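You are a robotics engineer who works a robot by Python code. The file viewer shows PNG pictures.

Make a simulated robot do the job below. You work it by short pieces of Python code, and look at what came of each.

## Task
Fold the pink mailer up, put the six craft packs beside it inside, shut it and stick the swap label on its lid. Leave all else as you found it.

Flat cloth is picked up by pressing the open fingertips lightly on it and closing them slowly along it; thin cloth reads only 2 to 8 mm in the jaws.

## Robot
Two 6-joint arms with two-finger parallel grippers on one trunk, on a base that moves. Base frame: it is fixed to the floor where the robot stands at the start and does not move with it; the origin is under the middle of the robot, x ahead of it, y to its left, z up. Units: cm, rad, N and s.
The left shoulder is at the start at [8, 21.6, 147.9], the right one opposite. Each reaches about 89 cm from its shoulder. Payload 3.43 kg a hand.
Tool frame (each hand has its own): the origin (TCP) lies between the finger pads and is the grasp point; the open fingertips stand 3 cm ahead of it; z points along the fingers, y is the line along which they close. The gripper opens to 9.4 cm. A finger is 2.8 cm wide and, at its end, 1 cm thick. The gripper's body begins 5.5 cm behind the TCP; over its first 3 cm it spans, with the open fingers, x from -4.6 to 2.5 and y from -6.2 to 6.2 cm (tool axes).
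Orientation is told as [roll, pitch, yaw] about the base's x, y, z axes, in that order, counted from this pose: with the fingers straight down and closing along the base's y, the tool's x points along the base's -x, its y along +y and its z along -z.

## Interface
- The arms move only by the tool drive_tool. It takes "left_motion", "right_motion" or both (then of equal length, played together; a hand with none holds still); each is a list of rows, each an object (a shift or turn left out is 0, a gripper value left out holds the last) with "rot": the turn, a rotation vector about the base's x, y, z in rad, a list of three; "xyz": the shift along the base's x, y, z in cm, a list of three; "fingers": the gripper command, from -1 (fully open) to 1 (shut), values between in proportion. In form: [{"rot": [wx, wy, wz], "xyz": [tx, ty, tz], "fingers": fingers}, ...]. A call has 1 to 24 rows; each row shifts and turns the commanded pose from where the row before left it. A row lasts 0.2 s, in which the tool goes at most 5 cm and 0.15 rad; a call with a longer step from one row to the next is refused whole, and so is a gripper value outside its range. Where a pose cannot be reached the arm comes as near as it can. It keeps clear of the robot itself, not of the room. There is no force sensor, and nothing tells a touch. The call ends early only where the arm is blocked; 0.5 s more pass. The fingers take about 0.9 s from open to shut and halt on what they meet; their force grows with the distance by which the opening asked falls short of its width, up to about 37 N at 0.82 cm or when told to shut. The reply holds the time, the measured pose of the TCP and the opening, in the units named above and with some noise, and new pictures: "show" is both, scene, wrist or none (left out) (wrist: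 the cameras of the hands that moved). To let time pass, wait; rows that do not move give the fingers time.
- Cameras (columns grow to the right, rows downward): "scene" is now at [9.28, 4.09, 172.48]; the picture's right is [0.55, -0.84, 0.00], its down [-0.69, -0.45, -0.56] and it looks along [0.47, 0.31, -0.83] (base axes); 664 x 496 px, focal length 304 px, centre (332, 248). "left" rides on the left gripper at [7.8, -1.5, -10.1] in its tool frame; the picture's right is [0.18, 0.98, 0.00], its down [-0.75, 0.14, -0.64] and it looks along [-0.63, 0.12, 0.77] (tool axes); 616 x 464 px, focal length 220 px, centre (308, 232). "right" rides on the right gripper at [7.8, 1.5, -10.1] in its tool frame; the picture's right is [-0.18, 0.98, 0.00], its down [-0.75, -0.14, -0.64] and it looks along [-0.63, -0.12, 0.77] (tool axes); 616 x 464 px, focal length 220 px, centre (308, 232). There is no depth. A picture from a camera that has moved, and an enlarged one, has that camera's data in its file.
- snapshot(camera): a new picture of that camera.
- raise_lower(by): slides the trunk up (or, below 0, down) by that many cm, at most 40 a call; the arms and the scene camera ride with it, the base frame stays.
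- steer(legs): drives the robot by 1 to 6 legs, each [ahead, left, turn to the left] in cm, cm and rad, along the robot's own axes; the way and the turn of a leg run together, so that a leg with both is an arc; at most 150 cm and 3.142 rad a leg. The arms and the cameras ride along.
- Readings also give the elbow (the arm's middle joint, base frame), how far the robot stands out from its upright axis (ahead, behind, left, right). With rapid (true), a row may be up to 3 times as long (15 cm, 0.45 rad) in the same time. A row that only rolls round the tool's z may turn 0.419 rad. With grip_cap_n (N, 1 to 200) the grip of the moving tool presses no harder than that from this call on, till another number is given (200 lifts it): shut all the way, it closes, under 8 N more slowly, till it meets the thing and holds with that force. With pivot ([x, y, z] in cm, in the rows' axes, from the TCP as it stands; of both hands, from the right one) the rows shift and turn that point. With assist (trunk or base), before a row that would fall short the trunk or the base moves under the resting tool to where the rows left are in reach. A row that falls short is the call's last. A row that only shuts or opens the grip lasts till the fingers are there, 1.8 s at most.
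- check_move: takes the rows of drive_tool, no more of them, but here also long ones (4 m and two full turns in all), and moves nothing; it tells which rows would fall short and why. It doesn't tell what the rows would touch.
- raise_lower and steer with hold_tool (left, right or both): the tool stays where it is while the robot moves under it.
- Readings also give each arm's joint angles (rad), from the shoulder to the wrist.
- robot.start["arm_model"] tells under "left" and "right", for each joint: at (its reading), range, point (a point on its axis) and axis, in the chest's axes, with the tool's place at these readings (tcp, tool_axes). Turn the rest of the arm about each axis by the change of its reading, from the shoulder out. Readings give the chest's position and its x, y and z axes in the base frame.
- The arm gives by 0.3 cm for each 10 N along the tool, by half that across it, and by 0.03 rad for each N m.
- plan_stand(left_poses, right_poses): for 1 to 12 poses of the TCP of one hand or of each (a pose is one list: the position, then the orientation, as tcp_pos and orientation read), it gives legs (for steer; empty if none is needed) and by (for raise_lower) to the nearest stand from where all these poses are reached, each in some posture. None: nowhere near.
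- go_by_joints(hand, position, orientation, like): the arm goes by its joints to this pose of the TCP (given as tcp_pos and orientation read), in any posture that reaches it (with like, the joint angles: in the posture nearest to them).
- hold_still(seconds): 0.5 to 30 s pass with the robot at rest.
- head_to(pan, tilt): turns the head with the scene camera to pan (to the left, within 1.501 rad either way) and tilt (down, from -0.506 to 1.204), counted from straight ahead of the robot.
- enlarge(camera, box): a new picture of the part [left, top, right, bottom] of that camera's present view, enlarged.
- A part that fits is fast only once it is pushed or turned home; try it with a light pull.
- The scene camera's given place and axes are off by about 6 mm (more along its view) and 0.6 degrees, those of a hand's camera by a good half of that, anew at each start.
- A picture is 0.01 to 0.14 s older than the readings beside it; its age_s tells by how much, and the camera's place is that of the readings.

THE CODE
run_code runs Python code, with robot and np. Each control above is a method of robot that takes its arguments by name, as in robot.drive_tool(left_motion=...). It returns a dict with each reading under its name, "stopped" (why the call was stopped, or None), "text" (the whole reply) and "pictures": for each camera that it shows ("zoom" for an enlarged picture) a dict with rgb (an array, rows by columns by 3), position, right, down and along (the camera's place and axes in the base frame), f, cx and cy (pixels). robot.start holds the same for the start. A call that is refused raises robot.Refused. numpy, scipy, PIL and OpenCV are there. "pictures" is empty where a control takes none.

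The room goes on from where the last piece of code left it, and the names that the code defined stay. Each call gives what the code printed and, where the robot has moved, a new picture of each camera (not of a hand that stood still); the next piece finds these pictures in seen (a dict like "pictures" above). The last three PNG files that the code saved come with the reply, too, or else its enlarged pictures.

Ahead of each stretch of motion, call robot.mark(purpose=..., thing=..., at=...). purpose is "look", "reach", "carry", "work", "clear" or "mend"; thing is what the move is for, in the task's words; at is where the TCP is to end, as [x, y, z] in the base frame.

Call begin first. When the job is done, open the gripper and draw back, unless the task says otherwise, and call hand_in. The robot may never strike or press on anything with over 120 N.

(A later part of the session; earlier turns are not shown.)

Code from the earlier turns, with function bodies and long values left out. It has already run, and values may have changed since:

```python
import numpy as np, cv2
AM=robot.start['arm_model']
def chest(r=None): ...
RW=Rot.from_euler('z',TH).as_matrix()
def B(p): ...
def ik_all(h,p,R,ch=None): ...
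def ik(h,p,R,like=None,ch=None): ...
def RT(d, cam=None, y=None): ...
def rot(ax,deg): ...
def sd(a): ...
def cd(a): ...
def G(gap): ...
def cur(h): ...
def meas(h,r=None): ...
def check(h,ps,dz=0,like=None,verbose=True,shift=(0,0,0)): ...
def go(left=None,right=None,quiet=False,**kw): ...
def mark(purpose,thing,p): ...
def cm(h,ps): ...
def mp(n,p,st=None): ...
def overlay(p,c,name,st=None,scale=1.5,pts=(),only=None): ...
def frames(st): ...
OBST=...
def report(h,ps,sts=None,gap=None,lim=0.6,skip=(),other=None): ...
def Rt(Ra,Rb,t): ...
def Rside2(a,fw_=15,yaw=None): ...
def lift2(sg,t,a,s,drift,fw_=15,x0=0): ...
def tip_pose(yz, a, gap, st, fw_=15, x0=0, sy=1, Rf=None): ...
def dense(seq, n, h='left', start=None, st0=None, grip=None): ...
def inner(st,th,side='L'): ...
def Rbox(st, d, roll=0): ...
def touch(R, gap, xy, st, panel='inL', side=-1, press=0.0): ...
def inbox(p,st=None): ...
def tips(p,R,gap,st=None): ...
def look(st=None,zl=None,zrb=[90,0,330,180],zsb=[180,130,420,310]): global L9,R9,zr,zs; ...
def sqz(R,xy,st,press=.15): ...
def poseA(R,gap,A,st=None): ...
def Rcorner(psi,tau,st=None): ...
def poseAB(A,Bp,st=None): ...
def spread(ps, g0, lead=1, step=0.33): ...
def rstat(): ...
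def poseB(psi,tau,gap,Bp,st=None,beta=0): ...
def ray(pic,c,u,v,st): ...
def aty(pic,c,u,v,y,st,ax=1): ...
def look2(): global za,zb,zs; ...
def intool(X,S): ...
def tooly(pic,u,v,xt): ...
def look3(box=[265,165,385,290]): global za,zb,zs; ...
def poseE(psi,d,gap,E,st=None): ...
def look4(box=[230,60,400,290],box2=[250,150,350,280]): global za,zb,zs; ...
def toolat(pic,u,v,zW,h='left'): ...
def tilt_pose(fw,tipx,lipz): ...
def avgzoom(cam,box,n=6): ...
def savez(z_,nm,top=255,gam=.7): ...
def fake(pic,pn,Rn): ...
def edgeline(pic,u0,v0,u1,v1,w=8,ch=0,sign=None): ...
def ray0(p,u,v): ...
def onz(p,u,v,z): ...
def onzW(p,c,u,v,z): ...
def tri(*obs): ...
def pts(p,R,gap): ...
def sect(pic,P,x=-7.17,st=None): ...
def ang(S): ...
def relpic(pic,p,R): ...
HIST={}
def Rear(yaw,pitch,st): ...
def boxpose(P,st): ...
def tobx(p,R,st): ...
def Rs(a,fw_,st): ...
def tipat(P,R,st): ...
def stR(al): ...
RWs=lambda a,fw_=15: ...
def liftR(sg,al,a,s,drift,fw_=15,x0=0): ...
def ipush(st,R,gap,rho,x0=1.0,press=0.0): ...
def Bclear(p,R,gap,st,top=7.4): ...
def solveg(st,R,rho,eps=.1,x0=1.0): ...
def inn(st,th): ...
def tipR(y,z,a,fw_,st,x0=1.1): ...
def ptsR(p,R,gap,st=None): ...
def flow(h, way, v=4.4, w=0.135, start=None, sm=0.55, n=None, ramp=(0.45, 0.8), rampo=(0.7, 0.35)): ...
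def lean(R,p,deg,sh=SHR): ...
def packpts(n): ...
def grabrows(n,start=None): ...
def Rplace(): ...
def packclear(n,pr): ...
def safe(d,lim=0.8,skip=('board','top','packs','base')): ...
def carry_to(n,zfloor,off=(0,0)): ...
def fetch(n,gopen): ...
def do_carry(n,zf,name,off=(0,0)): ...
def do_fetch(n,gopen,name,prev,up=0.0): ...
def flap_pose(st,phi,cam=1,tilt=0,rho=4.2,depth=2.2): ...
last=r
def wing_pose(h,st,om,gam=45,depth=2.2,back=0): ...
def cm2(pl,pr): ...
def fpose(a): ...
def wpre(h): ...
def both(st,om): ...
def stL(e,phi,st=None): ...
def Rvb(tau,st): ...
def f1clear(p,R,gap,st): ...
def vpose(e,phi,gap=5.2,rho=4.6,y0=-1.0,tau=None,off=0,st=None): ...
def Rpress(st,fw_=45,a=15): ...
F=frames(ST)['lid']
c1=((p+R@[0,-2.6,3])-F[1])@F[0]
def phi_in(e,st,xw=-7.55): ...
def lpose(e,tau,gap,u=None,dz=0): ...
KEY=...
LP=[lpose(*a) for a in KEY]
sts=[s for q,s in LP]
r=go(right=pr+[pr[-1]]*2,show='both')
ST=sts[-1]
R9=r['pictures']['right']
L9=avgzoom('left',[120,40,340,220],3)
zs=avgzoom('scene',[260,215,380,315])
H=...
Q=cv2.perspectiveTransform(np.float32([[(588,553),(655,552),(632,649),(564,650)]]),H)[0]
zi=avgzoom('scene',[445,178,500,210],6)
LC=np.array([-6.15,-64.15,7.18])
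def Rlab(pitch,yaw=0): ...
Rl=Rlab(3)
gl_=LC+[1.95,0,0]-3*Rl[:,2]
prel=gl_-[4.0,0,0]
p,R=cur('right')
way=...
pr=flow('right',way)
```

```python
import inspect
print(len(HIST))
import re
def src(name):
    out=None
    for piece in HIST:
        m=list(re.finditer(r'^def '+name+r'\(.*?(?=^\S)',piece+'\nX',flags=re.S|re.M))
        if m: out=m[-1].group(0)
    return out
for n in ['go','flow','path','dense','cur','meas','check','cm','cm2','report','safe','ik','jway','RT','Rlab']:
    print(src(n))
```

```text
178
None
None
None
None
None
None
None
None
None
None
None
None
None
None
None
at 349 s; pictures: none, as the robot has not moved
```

```python
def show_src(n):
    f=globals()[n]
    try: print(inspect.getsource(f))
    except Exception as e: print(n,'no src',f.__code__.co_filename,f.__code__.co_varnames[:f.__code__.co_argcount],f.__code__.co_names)
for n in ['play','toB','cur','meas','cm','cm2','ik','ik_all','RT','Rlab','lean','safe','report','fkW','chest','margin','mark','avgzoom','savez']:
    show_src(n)
print(OBST)
print({h:(meas(h)[0],np.round(last[h+'_joint angles'],2)) for h in ('left','right')})
print(last['text'])
```

```text
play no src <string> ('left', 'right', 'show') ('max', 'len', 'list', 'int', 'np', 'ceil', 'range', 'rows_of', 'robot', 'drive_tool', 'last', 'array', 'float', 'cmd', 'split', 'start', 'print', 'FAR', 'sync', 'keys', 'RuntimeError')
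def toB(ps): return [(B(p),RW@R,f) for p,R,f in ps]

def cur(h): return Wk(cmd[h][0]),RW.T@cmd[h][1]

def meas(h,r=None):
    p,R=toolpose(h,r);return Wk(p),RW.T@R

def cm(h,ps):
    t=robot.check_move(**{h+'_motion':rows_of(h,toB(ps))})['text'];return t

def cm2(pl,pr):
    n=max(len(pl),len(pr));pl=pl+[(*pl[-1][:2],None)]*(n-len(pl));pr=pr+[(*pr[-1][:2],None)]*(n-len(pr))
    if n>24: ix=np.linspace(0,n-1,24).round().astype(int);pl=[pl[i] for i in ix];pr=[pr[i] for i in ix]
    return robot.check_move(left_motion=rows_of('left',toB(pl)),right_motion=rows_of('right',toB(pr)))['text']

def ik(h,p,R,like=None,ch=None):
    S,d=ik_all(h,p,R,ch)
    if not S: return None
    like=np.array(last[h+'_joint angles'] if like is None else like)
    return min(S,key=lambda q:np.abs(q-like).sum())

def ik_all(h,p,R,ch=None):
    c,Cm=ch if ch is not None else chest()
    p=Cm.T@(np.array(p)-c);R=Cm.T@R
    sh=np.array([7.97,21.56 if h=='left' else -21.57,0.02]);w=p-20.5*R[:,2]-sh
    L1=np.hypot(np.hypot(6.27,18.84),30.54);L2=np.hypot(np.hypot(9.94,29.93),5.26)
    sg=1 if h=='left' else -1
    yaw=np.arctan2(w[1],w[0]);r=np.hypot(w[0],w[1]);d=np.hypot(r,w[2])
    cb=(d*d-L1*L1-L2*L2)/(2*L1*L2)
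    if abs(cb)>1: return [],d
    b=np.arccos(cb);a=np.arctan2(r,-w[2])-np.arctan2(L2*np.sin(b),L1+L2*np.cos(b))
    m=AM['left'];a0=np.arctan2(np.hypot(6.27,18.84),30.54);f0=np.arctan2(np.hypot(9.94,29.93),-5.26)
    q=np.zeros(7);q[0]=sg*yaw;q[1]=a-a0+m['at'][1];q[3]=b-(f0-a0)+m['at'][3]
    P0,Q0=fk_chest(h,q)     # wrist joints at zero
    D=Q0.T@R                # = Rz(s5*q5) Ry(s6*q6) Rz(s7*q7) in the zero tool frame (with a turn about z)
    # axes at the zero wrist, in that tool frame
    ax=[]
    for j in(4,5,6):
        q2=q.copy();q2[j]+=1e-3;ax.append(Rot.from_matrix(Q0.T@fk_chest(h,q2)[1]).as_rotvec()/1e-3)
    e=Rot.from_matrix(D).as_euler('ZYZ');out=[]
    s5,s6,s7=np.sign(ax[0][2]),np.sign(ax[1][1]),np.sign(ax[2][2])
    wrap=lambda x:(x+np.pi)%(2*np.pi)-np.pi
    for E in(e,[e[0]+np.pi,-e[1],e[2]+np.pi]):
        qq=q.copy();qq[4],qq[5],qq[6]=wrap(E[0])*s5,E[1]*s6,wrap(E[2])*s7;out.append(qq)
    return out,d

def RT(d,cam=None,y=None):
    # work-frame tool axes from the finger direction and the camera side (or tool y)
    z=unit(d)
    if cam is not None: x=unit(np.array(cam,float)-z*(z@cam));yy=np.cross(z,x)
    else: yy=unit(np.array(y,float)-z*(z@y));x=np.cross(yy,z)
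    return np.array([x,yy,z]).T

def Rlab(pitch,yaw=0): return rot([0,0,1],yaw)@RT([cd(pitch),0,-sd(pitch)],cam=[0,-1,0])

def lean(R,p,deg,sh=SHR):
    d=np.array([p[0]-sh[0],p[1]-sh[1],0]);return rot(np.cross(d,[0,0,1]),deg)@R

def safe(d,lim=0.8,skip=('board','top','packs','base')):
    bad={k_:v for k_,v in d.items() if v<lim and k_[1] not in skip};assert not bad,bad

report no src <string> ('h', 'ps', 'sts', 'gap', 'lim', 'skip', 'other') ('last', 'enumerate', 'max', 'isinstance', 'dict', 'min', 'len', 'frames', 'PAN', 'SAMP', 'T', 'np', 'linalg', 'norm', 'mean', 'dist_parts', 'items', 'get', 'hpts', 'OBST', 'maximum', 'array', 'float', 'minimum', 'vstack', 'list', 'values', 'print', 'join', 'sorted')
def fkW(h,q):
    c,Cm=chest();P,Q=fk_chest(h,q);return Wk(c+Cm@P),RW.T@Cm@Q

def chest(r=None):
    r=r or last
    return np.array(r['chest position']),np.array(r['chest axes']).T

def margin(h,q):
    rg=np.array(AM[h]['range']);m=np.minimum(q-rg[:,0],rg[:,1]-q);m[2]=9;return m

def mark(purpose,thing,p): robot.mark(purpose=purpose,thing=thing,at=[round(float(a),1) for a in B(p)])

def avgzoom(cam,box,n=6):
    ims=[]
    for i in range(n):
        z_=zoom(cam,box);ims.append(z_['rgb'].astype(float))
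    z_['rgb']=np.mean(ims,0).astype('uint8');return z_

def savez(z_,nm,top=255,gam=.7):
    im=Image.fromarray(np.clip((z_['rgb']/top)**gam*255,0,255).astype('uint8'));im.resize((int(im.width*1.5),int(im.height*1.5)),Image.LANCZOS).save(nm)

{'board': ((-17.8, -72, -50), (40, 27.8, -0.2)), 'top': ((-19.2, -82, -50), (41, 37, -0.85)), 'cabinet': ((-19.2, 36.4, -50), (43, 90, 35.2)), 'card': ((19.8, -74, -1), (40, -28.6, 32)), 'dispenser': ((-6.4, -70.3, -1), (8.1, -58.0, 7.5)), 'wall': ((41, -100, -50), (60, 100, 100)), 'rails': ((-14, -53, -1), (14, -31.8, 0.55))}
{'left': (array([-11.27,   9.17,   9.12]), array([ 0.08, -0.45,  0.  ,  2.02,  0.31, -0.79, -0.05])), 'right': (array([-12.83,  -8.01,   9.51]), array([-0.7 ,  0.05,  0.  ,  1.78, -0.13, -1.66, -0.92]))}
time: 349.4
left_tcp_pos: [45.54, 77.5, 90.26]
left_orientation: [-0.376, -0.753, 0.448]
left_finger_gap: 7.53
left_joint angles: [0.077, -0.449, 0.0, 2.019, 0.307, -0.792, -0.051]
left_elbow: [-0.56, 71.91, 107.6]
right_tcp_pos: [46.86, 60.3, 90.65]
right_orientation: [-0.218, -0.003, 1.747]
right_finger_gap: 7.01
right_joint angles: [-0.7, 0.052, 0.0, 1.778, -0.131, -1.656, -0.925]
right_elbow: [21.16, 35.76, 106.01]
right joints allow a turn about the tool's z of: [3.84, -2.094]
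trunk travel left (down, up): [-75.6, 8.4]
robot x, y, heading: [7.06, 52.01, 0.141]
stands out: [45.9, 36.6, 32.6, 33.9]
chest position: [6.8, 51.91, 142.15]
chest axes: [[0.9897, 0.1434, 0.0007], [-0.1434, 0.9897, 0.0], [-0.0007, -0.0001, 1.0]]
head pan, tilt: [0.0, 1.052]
at 349 s; pictures: none, as the robot has not moved
```

```python
from PIL import Image
r_=robot.snapshot(camera='scene');Image.fromarray(r_['pictures']['scene']['rgb']).resize((1328,992),Image.LANCZOS).save('s_full.png')
z1=avgzoom('scene',[455,200,565,290]);savez(z1,'disp.png')
z2=avgzoom('scene',[260,215,380,315]);savez(z2,'box.png')
```

```text
at 349 s; pictures: s_full.png, disp.png, box.png
```

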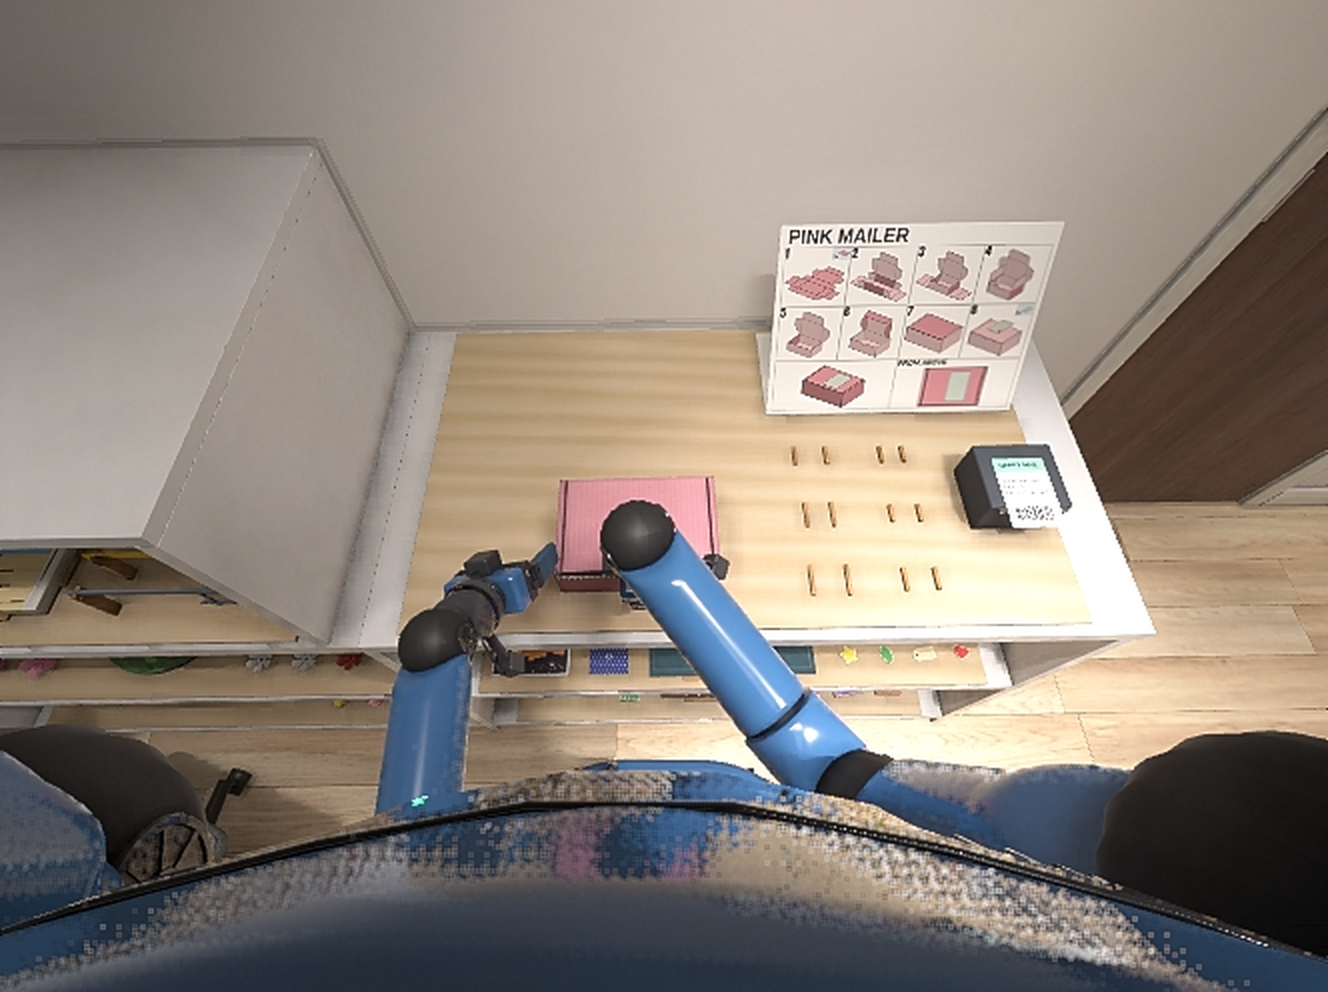

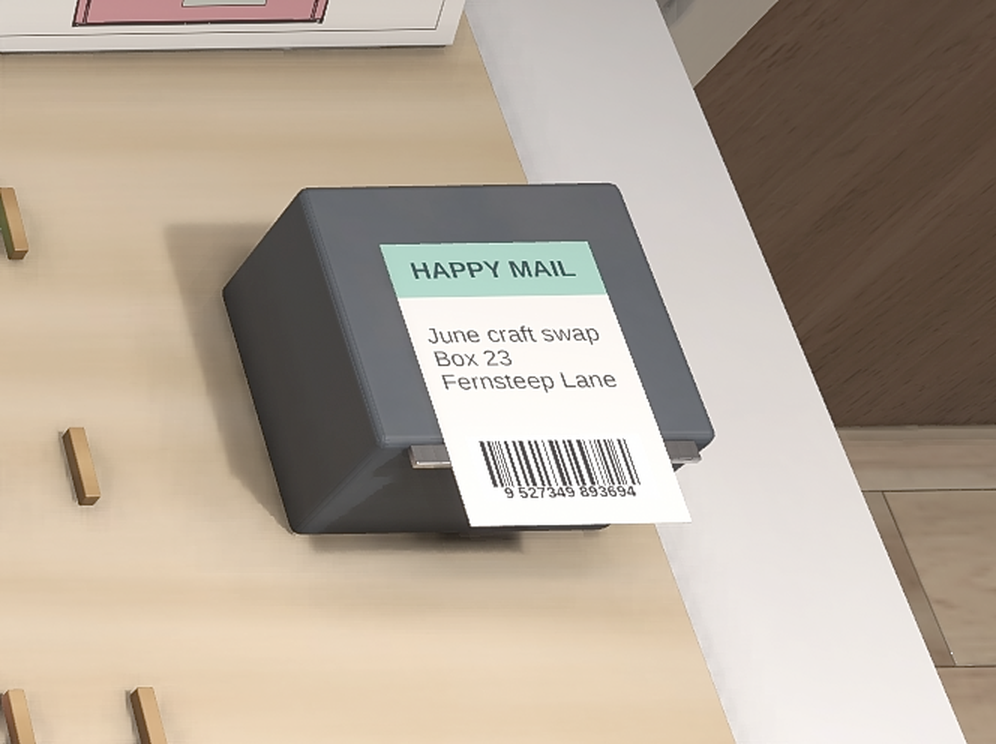

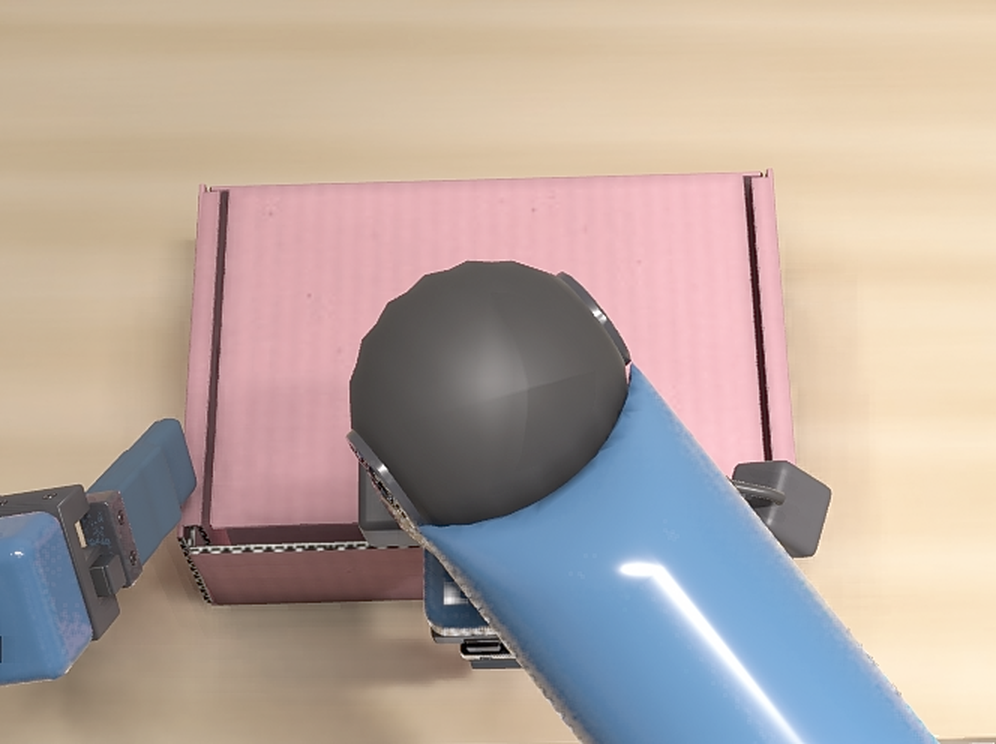

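```python
z1=avgzoom('scene',[440,145,530,212]);savez(z1,'card1.png',gam=1)
z2=avgzoom('scene',[478,148,523,182]);savez(z2,'card2.png',gam=1)
z3=avgzoom('scene',[385,170,455,210]);savez(z3,'card3.png',gam=1)
print(AM['right']['range'])
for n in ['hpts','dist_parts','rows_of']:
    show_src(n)
```

```text
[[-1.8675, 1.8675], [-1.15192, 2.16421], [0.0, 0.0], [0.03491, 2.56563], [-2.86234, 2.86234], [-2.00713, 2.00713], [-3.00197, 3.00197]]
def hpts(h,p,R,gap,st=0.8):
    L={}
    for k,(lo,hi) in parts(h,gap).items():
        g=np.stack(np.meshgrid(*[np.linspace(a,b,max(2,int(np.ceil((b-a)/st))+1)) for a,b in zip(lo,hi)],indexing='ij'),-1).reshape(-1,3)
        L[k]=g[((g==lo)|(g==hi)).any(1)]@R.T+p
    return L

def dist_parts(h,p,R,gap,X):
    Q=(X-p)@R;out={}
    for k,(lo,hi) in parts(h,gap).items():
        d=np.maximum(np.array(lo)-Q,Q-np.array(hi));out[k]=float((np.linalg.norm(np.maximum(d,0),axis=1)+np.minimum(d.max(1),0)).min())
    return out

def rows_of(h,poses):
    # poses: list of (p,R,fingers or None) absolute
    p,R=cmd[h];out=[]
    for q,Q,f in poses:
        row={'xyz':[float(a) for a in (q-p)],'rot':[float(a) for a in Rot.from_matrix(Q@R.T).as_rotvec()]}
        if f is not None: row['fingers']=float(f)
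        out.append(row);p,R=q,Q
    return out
at 349 s; pictures: card1.png, card2.png, card3.png
```

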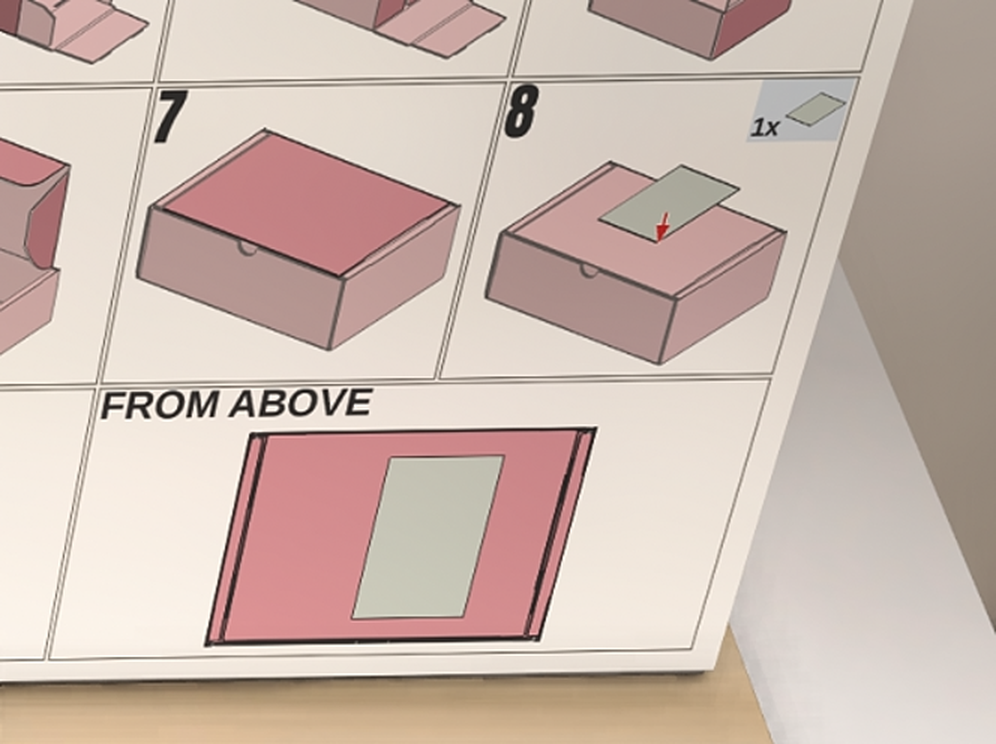

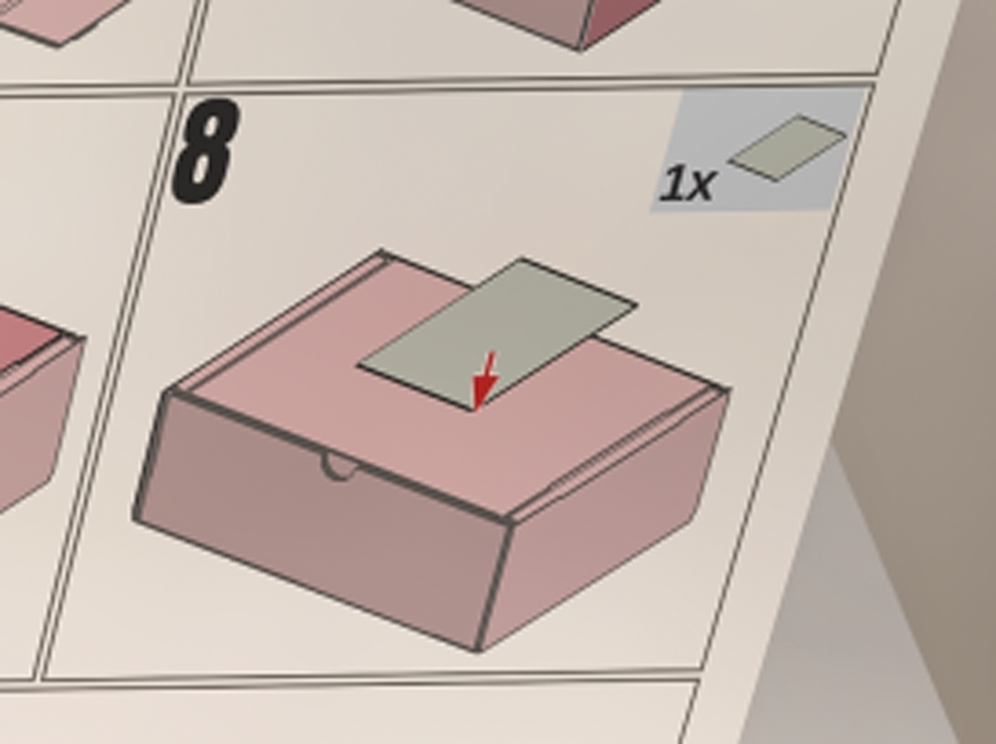

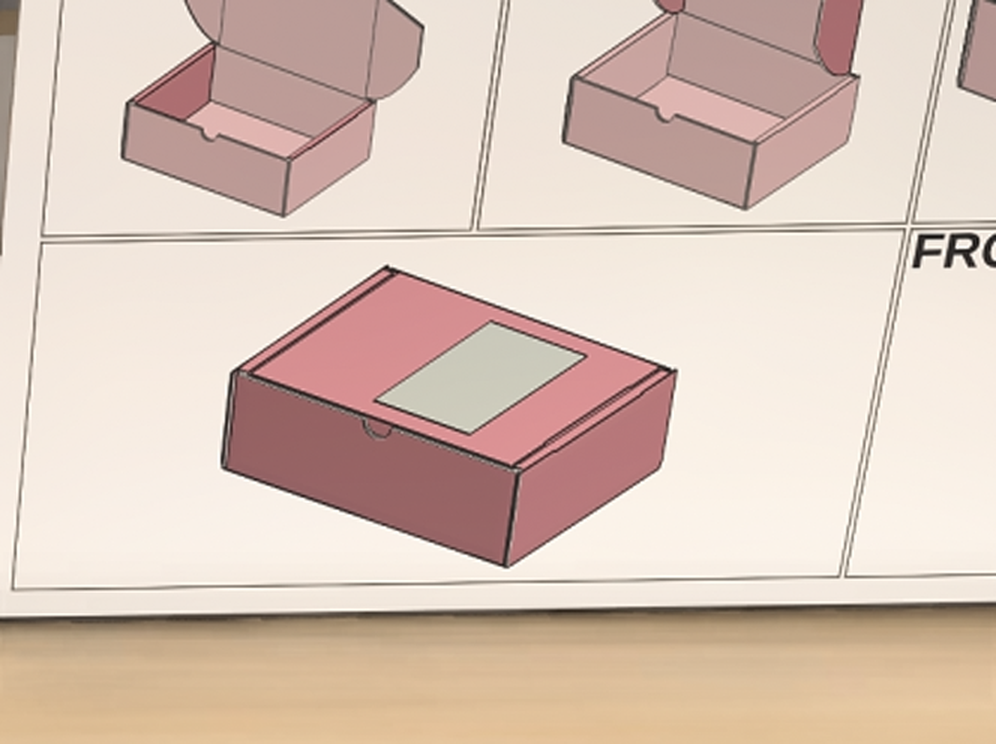

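```python
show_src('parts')
def Rl2(pitch,yaw=0,side=1): return rot([0,0,1],yaw)@RT([cd(pitch),0,-sd(pitch)],cam=[0,side,0])
np.set_printoptions(precision=2,suppress=True,linewidth=170)
print('ST',{k_:round(v,2) for k_,v in ST.items()} if isinstance(ST,dict) else ST)
c_,Cm_=chest()
for dz in (0,-7.5):
  for side in (1,-1):
    for yaw in (-20,0,20):
        out=[]
        for nm,tip,pitch in (('pick',np.array([-4.2,-64.15,7.18]),0),('place',np.array([-8.4,-8.9,8.7]),9)):
            R=Rl2(pitch,yaw,side);p=tip-3*R[:,2]
            S,d=ik_all('right',B(p),RW@R,(c_+[0,0,dz],Cm_))
            out.append((nm,round(d,1),[np.round(s,2).tolist() for s in S]))
        print('dz',dz,'side',side,'yaw',yaw)
        for o in out: print('   ',o)
```

```text
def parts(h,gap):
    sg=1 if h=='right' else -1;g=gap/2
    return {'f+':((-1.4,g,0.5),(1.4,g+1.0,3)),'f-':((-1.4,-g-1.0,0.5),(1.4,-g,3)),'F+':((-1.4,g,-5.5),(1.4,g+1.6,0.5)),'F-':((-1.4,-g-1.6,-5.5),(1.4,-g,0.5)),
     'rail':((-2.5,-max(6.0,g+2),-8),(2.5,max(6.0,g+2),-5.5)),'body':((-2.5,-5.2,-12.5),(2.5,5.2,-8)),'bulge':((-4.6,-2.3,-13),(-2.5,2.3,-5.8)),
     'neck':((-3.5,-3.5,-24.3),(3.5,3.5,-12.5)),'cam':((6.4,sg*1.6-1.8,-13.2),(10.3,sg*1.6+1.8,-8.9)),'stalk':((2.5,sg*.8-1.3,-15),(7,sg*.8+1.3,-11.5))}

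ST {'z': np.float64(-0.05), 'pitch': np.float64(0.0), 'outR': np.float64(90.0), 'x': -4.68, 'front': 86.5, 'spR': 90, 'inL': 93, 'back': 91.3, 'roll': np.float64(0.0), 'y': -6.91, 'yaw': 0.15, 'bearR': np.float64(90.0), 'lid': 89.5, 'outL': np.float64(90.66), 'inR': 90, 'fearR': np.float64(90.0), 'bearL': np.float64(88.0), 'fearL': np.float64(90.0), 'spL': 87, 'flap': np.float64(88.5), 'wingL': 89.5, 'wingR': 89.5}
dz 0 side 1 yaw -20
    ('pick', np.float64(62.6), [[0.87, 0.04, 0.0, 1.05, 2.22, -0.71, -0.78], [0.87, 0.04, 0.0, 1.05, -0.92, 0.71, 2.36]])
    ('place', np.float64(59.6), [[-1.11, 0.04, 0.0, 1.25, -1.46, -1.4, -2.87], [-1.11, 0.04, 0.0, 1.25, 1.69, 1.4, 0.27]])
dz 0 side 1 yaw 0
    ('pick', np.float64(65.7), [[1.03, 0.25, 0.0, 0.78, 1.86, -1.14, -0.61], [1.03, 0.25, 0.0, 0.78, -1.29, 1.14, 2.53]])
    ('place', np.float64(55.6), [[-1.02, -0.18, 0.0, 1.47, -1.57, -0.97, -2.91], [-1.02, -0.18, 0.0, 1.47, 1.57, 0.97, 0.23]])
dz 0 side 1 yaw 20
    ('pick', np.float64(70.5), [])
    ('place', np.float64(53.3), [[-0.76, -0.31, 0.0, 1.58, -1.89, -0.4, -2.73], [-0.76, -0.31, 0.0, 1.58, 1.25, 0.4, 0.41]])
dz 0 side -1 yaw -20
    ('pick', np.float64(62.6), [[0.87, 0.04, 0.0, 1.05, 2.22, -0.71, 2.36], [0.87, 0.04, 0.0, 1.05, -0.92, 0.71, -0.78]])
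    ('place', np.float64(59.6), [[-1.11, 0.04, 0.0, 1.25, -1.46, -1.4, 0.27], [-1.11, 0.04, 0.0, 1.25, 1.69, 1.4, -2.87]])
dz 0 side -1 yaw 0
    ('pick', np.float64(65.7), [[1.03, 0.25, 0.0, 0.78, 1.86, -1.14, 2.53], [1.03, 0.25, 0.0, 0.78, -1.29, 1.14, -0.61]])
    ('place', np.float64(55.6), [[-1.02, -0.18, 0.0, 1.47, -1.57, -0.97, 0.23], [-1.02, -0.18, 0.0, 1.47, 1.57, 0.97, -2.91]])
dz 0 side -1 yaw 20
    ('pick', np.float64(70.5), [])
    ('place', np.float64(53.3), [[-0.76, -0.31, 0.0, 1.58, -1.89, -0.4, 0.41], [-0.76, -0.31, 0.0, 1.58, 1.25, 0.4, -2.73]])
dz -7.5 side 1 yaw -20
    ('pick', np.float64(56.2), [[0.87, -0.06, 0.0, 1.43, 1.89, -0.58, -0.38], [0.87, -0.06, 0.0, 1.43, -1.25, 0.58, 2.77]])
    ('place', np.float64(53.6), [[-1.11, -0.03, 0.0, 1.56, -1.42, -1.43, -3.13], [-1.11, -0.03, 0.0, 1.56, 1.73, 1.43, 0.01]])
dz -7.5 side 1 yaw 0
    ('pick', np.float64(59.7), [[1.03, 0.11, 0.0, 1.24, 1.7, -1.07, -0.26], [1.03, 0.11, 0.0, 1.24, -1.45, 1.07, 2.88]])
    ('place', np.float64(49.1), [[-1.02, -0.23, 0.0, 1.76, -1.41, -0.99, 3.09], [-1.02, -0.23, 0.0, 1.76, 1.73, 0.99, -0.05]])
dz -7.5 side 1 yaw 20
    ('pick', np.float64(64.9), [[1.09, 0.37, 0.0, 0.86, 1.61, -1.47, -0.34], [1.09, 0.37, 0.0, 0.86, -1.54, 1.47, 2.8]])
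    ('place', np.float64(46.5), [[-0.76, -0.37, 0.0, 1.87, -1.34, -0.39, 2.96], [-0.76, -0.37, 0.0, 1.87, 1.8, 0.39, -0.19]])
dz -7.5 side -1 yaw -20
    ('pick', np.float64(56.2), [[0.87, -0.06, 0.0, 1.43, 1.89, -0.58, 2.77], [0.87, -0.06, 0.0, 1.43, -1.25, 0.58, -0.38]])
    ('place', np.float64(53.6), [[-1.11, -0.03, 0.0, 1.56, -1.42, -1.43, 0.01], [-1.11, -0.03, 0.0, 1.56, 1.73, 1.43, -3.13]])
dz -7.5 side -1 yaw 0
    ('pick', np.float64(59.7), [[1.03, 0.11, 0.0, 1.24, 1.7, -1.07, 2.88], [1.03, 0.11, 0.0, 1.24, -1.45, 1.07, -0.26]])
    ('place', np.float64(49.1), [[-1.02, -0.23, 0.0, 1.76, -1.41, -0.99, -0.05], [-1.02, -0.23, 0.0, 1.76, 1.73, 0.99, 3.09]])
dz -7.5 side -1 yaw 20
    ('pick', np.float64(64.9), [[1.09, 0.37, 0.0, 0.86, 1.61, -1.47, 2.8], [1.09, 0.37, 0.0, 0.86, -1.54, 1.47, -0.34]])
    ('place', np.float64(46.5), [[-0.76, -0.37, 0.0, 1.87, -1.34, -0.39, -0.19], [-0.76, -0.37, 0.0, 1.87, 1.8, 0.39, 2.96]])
at 349 s; pictures: none, as the robot has not moved
```

```python
OBST['dispenser']=((-2.9,-70.3,-1),(8.1,-58.0,7.05));OBST['lip']=((-3.8,-69,6.3),(-2.8,-59.4,7.05))
Rg=Rl2(2,0,1)
tipg=np.array([-4.25,-64.15,7.15]);gl_=tipg-3*Rg[:,2];prel=gl_+np.array([-4.0,0,0.05])
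p0,Rc0=cur('right')
def Rmid(pitch,roll):  # roll 0: camera toward -y ; 180: toward +y (by way of the underside)
    return Rl2(pitch,0,-1)@rot([0,0,1],roll)
print(np.round(Rmid(78,0).T@Rc0,2)); print(np.round(Rmid(45,90)[:,0],2),np.round(Rmid(2,180).T@Rg,2))
w1=[(p0+[0,0,2.0],Rc0,None,2.0),(np.array([-13.2,-11,15.0]),Rmid(74,14),None),(np.array([-13.5,-17,16.5]),Rmid(68,36),G(3.0))]
pa=flow('right',w1)
w2=[(np.array([-14.5,-33,16.5]),Rmid(47,82),None),(np.array([-15.5,-50,14]),Rmid(24,130),None),(np.array([-15.0,-62.5,9.3]),Rmid(7,170),None),(prel,Rg,None,2.5)]
pb=flow('right',w2,start=pa[-1][:2],w=0.142)
print(len(pa),len(pb))
check('right',pa+pb)
d_=report('right',pa+pb,ST,gap=7.0,lim=2.0)
print(cm('right',pa));
ix=np.linspace(0,len(pa+pb)-1,24).round().astype(int);print(cm('right',[(pa+pb)[i] for i in ix]))
q=np.array(last['right_joint angles'])
for p,R,f in pa+pb:
    q=ik('right',B(p),RW@R,q);print(np.round(p,1),np.round(q,2),f)
```

```text
[[ 1.  0. -0.]
 [-0.  1.  0.]
 [ 0.  0.  1.]]
[-0.71 -0.   -0.71] [[ 1. -0. -0.]
 [ 0.  1.  0.]
 [ 0.  0.  1.]]
8 22
right rows 30 margin (np.float64(0.25), 'row', 3, 'joint', 6) max joint step 0.19 wrist dist 64.0 end q [ 1.13  0.16  0.    0.94  1.74 -1.19 -0.5 ]
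right near: f-/lid 0.9@0, rail/board 1.7@29
every row is in reach
right hand would fall short: row 14, 15, 16, 17, 18, 19, 20, 21, 22, 23, 24 (row 14: the arm would meet the robot's body; short by 1.4 cm and 0.087 rad; another posture of the arm reaches the last pose; with assist the robot looks for a place from which the rows are in reach)
[-12.8  -8.   10.3] [-0.7   0.06  0.    1.79 -0.13 -1.68 -0.92] None
[-12.8  -8.4  11.7] [-0.69  0.05  0.    1.84 -0.14 -1.72 -0.9 ] None
[-13.   -9.7  13.4] [-0.68  0.03  0.    1.93 -0.15 -1.75 -0.82] None
[-13.2 -11.3  14.8] [-0.66 -0.01  0.    2.   -0.17 -1.76 -0.73] 0.36170212765957455
[-13.3 -13.1  15.5] [-0.62 -0.05  0.    2.07 -0.17 -1.75 -0.65] None
[-13.4 -15.   16. ] [-0.59 -0.09  0.    2.12 -0.18 -1.72 -0.56] None
[-13.5 -16.3  16.3] [-0.56 -0.12  0.    2.15 -0.19 -1.7  -0.51] None
[-13.5 -17.   16.5] [-0.54 -0.13  0.    2.17 -0.19 -1.69 -0.48] None
[-13.6 -18.1  16.5] [-0.51 -0.17  0.    2.19 -0.18 -1.65 -0.45] None
[-13.7 -20.2  16.5] [-0.45 -0.23  0.    2.23 -0.16 -1.58 -0.4 ] None
[-13.9 -22.7  16.5] [-0.37 -0.29  0.    2.27 -0.13 -1.48 -0.35] None
[-14.  -25.2  16.5] [-0.27 -0.36  0.    2.29 -0.1  -1.37 -0.3 ] None
[-14.2 -27.7  16.5] [-0.17 -0.41  0.    2.31 -0.06 -1.27 -0.27] None
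[-14.3 -30.3  16.5] [-0.06 -0.46  0.    2.31 -0.   -1.17 -0.25] None
[-14.5 -32.8  16.4] [ 0.07 -0.49  0.    2.31  0.08 -1.08 -0.26] None
[-14.6 -35.4  16.1] [ 0.23 -0.51  0.    2.28  0.24 -1.   -0.34] None
[-14.8 -37.9  15.8] [ 0.41 -0.51  0.    2.24  0.43 -0.97 -0.45] None
[-14.9 -40.5  15.4] [ 0.56 -0.5   0.    2.19  0.61 -0.98 -0.54] None
[-15.1 -43.   15. ] [ 0.7  -0.47  0.    2.13  0.77 -1.   -0.6 ] None
[-15.2 -45.6  14.7] [ 0.82 -0.44  0.    2.07  0.9  -1.02 -0.63] None
[-15.4 -48.1  14.3] [ 0.92 -0.4   0.    2.    1.01 -1.05 -0.63] None
[-15.4 -50.6  13.7] [ 1.   -0.35  0.    1.91  1.11 -1.07 -0.61] None
[-15.4 -52.9  12.9] [ 1.06 -0.29  0.    1.81  1.2  -1.12 -0.58] None
[-15.3 -55.2  12. ] [ 1.11 -0.22  0.    1.69  1.29 -1.15 -0.55] None
[-15.2 -57.5  11.2] [ 1.15 -0.15  0.    1.57  1.37 -1.18 -0.52] None
[-15.1 -59.8  10.3] [ 1.18 -0.08  0.    1.44  1.45 -1.2  -0.49] None
[-14.7 -61.9   9.4] [ 1.2  -0.01  0.    1.29  1.54 -1.21 -0.46] None
[-13.3 -63.2   8.4] [ 1.17  0.06  0.    1.14  1.63 -1.19 -0.46] None
[-12.  -63.8   7.7] [ 1.15  0.12  0.    1.01  1.7  -1.19 -0.48] None
[-11.2 -64.2   7.3] [ 1.13  0.16  0.    0.94  1.74 -1.19 -0.5 ] None
at 349 s; pictures: scene
```

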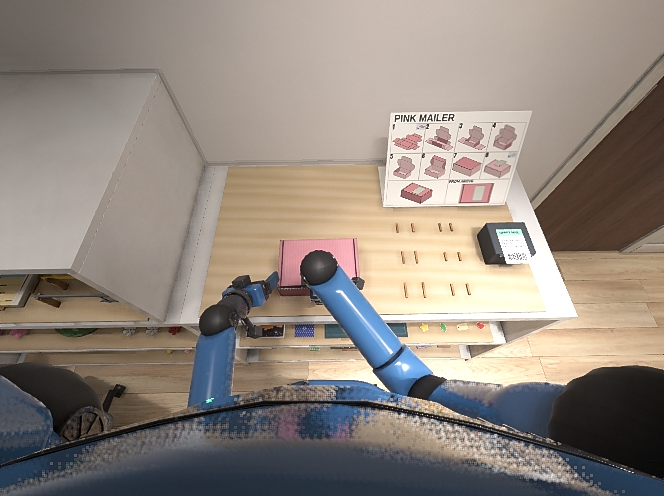

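```python
def cm24(h,ps):
    if len(ps)>24: ix=np.linspace(0,len(ps)-1,24).round().astype(int);ps=[ps[i] for i in ix]
    return cm(h,ps)
def showq(h,ps,like=None,step=1):
    q=np.array(last[h+'_joint angles'] if like is None else like)
    for i,(p,R,f) in enumerate(ps):
        q=ik(h,B(p),RW@R,q)
        if i%step==0 or i==len(ps)-1: print(i,np.round(p,1),np.round(q,2),None if f is None else round(f,2))
    return q
w1=[(p0+[0,0,2.0],Rc0,None,2.0),(np.array([-12.6,-11,14.5]),Rmid(76,14),None),(np.array([-11.8,-18,15.5]),Rmid(73,40),G(3.0))]
pa=flow('right',w1)
for xm,pm in ((-9,60),(-7,58),(-5,55)):
    w2=[(np.array([xm,-35,15.0]),Rmid(pm,92),None),(np.array([xm-2,-51,13.5]),Rmid(pm-24,138),None),(np.array([-13.3,-62.5,9.3]),Rmid(10,172),None),(prel,Rg,None,2.5)]
    pb=flow('right',w2,start=pa[-1][:2],w=0.142)
    print(xm,pm,len(pa),len(pb));check('right',pa+pb)
    d_=report('right',pa+pb,ST,gap=7.0,lim=3.0)
    print(cm24('right',pa+pb));showq('right',pa+pb,step=3)
```

```text
-9 60 8 22
right rows 30 margin (np.float64(0.23), 'row', 3, 'joint', 6) max joint step 0.18 wrist dist 64.0 end q [ 1.13  0.16  0.    0.94  1.74 -1.19 -0.5 ]
right near: f-/lid 1.0@0, rail/board 1.7@29, rail/top 2.4@29
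every row is in reach
0 [-12.7  -8.   10.3] [-0.7   0.06  0.    1.79 -0.13 -1.69 -0.92] None
3 [-12.5 -11.8  14.5] [-0.62  0.01  0.    1.98 -0.14 -1.78 -0.72] 0.36
6 [-11.9 -17.3  15.4] [-0.48 -0.06  0.    2.08 -0.13 -1.75 -0.5 ] None
9 [-11.3 -21.1  15.4] [-0.36 -0.11  0.    2.12 -0.1  -1.69 -0.4 ] None
12 [-10.1 -28.6  15.2] [-0.11 -0.19  0.    2.16 -0.01 -1.53 -0.23] None
15 [ -9.2 -36.   14.9] [ 0.16 -0.22  0.    2.14  0.11 -1.38 -0.09] None
18 [-10.  -43.3  14.2] [ 0.5  -0.26  0.    2.08  0.41 -1.2  -0.11] None
21 [-11.  -50.5  13.5] [ 0.78 -0.24  0.    1.95  0.72 -1.09 -0.13] None
24 [-12.2 -57.   11.3] [ 1.03 -0.13  0.    1.65  1.16 -1.1  -0.27] None
27 [-12.6 -62.9   8.7] [ 1.15  0.05  0.    1.2   1.56 -1.15 -0.39] None
29 [-11.2 -64.2   7.3] [ 1.13  0.16  0.    0.94  1.74 -1.19 -0.5 ] None
-7 58 8 22
right rows 30 margin (np.float64(0.23), 'row', 3, 'joint', 6) max joint step 0.17 wrist dist 64.0 end q [ 1.13  0.16  0.    0.94  1.74 -1.19 -0.5 ]
right near: f-/lid 1.0@0, rail/board 1.7@29, rail/top 2.4@29
every row is in reach
0 [-12.7  -8.   10.3] [-0.7   0.06  0.    1.79 -0.13 -1.69 -0.92] None
3 [-12.5 -11.8  14.5] [-0.62  0.01  0.    1.98 -0.14 -1.78 -0.72] 0.36
6 [-11.9 -17.3  15.4] [-0.48 -0.06  0.    2.08 -0.13 -1.75 -0.5 ] None
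9 [-10.9 -21.1  15.4] [-0.36 -0.11  0.    2.12 -0.09 -1.68 -0.4 ] None
12 [ -8.9 -28.4  15.2] [-0.11 -0.16  0.    2.13 -0.01 -1.51 -0.24] None
15 [ -7.2 -35.8  14.9] [ 0.14 -0.18  0.    2.1   0.11 -1.35 -0.09] None
18 [ -8.  -43.   14.2] [ 0.46 -0.23  0.    2.04  0.4  -1.15 -0.1 ] None
21 [ -9.  -50.3  13.5] [ 0.73 -0.21  0.    1.91  0.72 -1.03 -0.12] None
24 [-11.2 -56.9  11.4] [ 1.   -0.12  0.    1.63  1.17 -1.07 -0.28] None
27 [-12.5 -62.9   8.7] [ 1.15  0.05  0.    1.2   1.56 -1.15 -0.4 ] None
29 [-11.2 -64.2   7.3] [ 1.13  0.16  0.    0.94  1.74 -1.19 -0.5 ] None
-5 55 8 22
right rows 30 margin (np.float64(0.23), 'row', 3, 'joint', 6) max joint step 0.17 wrist dist 64.0 end q [ 1.13  0.16  0.    0.94  1.74 -1.19 -0.5 ]
right near: f-/lid 1.0@0, rail/board 1.7@29, rail/top 2.4@29
every row is in reach
0 [-12.7  -8.   10.3] [-0.7   0.06  0.    1.79 -0.13 -1.69 -0.92] None
3 [-12.5 -11.8  14.5] [-0.62  0.01  0.    1.98 -0.14 -1.78 -0.72] 0.36
6 [-11.9 -17.3  15.4] [-0.48 -0.06  0.    2.08 -0.13 -1.75 -0.5 ] None
9 [-10.6 -21.   15.4] [-0.36 -0.1   0.    2.11 -0.09 -1.67 -0.41] None
12 [ -7.7 -28.2  15.2] [-0.11 -0.15  0.    2.11 -0.   -1.47 -0.25] None
15 [ -5.2 -35.4  14.9] [ 0.12 -0.15  0.    2.06  0.1  -1.29 -0.09] None
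18 [ -6.  -42.7  14.3] [ 0.42 -0.2   0.    2.    0.41 -1.09 -0.1 ] None
21 [ -6.9 -49.9  13.6] [ 0.68 -0.18  0.    1.87  0.74 -0.97 -0.13] None
24 [-10.1 -56.7  11.4] [ 0.97 -0.11  0.    1.61  1.19 -1.03 -0.29] None
27 [-12.5 -62.9   8.7] [ 1.15  0.05  0.    1.2   1.57 -1.15 -0.4 ] None
29 [-11.2 -64.2   7.3] [ 1.13  0.16  0.    0.94  1.74 -1.19 -0.5 ] None
at 349 s; pictures: scene
```

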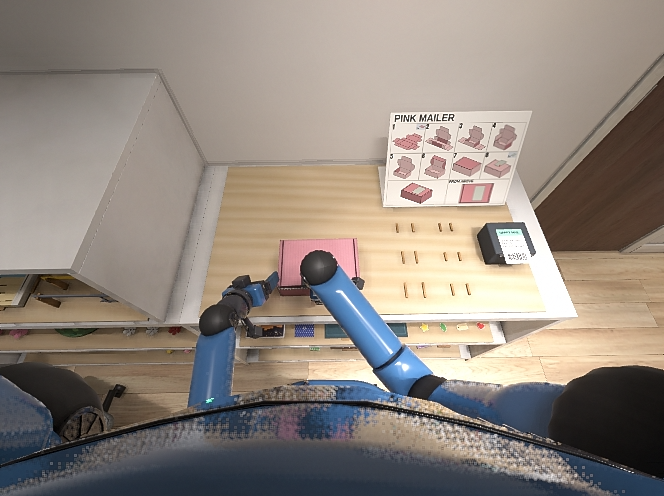

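```python
for side in (-1,1):
  for tipx in (-8.4,-12.5):
    Rpl=Rl2(9,0,side);ppl=np.array([tipx,-8.9,8.7])-3*Rpl[:,2]
    ws=[(p0+[0,0,6],Rc0,None)]+([(ppl+[0,0,6],Rmid(40,90),None)] if side==1 else [])+[(ppl+[0,0,3],Rpl,None),(ppl,Rpl,None)]
    pp=flow('right',ws)
    print(side,tipx,len(pp),cm24('right',pp))
```

```text
-1 -8.4 13 every row is in reach
-1 -12.5 13 right hand would fall short: row 10, 11, 12, 13 (row 10: the arm would meet the robot's body; short by 0.3 cm and 0.07 rad; no clear posture reaches the last pose from here; it does with the base 0.0 cm ahead and 10.0 to the left; it does with the tool turned by [0.0, 0.192, 0.175] rad about the base axes; with assist the robot looks for a place from which the rows are in reach)
1 -8.4 29 right hand would fall short: row 22, 23, 24 (row 22: joint 6 at its end (1 is at the shoulder); short by 0.5 cm and 0.122 rad; another posture of the arm reaches the last pose; with assist the robot looks for a place from which the rows are in reach)
1 -12.5 29 right hand would fall short: row 20, 21, 22, 23, 24 (row 20: the arm would meet the robot's body; short by 0.1 cm and 0.07 rad; no clear posture reaches the last pose from here; it does with the base 0.0 cm ahead and 10.0 to the left; it does with the tool turned by [0.0, 0.192, 0.175] rad about the base axes; with assist the robot looks for a place from which the rows are in reach)
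at 349 s; pictures: scene
```

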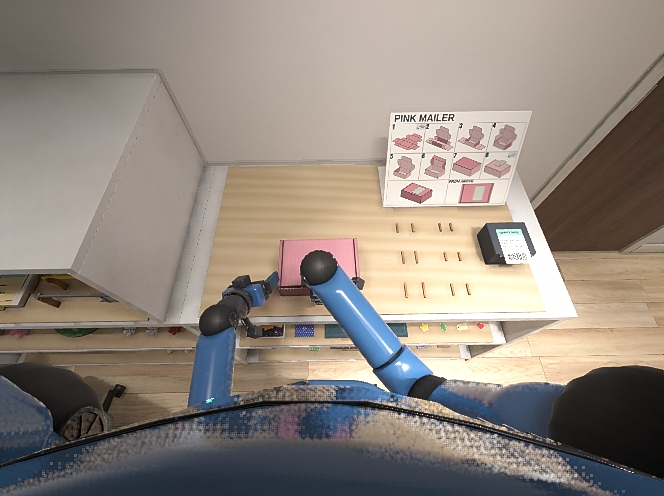

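```python
side=-1
for tipx,tipy,yaw,pit in ((-9.5,-8.9,0,9),(-10.5,-8.9,0,9),(-11.2,-8.9,0,9),(-11.2,-10.5,6,9),(-11.5,-11,10,9),(-12.5,-13,14,12),(-11.2,-8.9,0,15)):
    Rpl=Rl2(pit,yaw,side);ppl=np.array([tipx,tipy,8.7])-3*Rpl[:,2]
    ws=[(p0+[0,0,4],Rc0,None),(ppl+[1,0,1],Rpl,None),(ppl,Rpl,None)]
    pp=flow('right',ws)
    print(tipx,tipy,yaw,pit,np.round(ppl-20.5*Rpl[:,2],1),cm24('right',pp)[:150])
```

```text
-9.5 -8.9 0 9 [-32.7  -8.9  12.4] every row is in reach
-10.5 -8.9 0 9 [-33.7  -8.9  12.4] every row is in reach
-11.2 -8.9 0 9 [-34.4  -8.9  12.4] right hand would fall short: row 12 (row 12: the arm would meet the robot's body; short by 0.7 cm and 0.035 rad; no clear posture reaches the last pos
-11.2 -10.5 6 9 [-34.3 -12.9  12.4] every row is in reach
-11.5 -11 10 9 [-34.4 -15.   12.4] every row is in reach
-12.5 -13 14 12 [-34.8 -18.6  13.6] every row is in reach
-11.2 -8.9 0 15 [-33.9  -8.9  14.8] every row is in reach
at 349 s; pictures: scene
```

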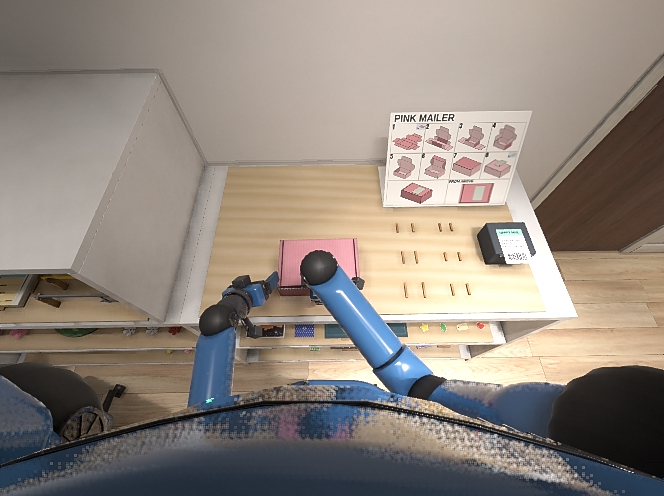

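```python
w2=[(np.array([-9,-35,15.0]),Rmid(60,92),None),(np.array([-11,-51,13.5]),Rmid(36,138),None),(np.array([-13.3,-62.5,9.3]),Rmid(10,172),None),(prel,Rg,None,2.5)]
pb=flow('right',w2,start=pa[-1][:2],w=0.142)
mark('clear','pink mailer lid',pa[-1][0])
r=go(right=pa)
z2=avgzoom('scene',[260,215,380,315]);savez(z2,'box.png')
r_=robot.snapshot(camera='left');savez(r_['pictures']['left'],'l.png')
```

```text
right at [-11.66 -18.03  15.52] err [ 0.14 -0.03  0.02] rot err [0.002, -0.001, 0.008] gap 3.02
at 352 s; pictures: scene, right, box.png, l.png
```

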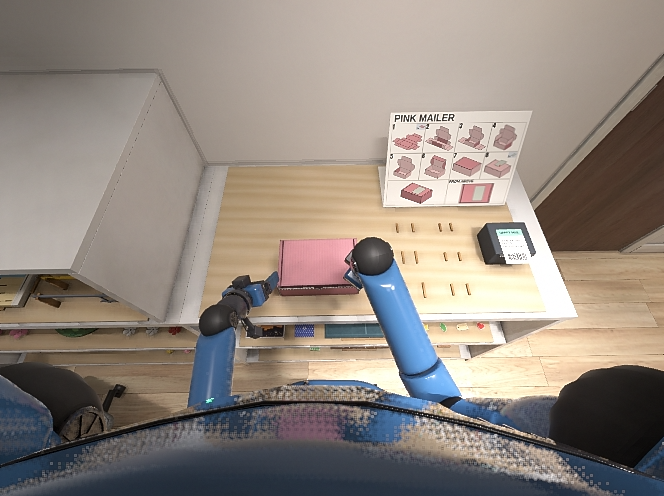

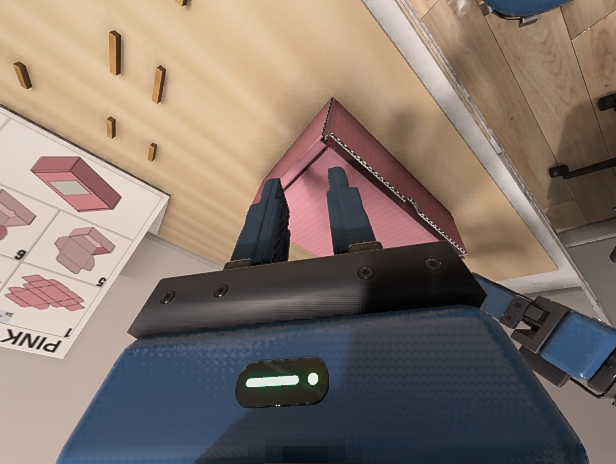

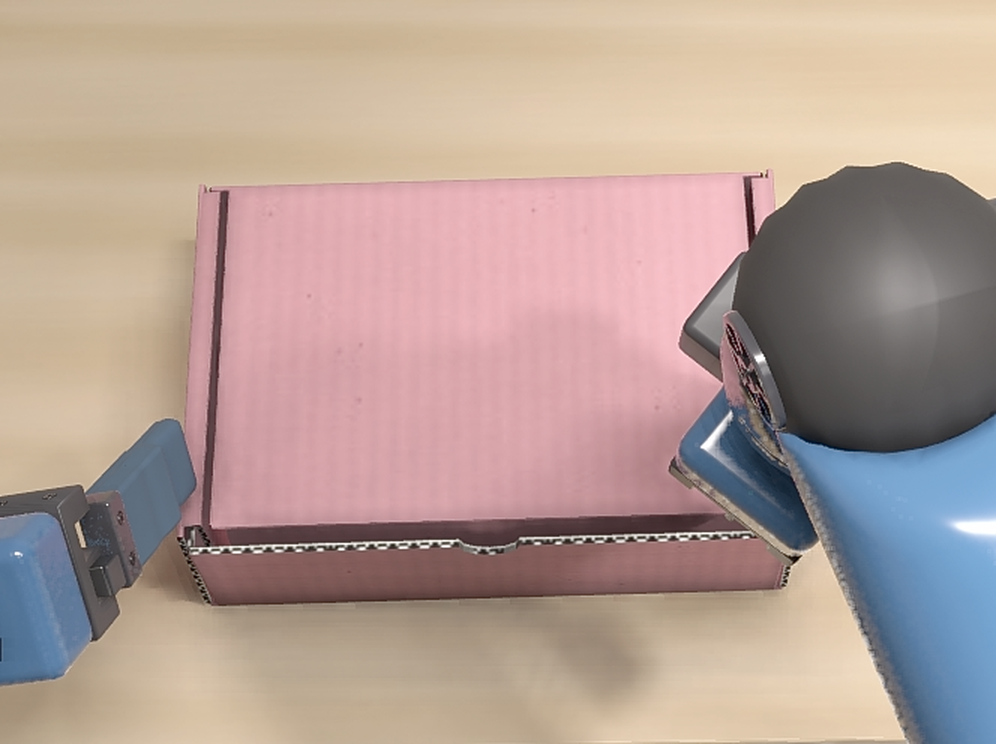

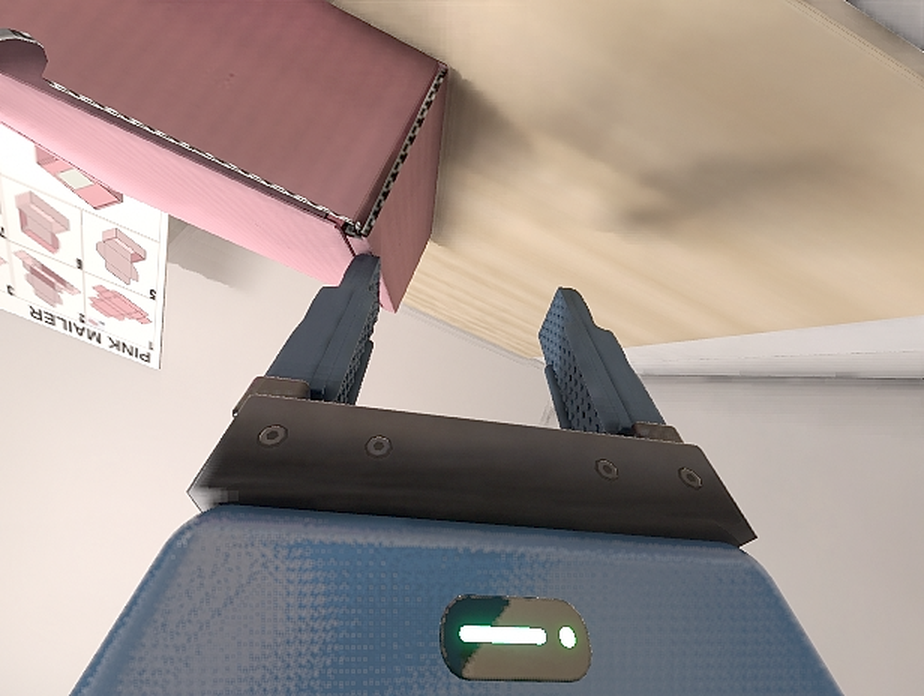

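```python
z2=avgzoom('left',[130,90,290,210]);savez(z2,'l.png')
z3=avgzoom('right',[270,85,480,260]);savez(z3,'r.png')
```

```text
at 352 s; pictures: l.png, r.png
```

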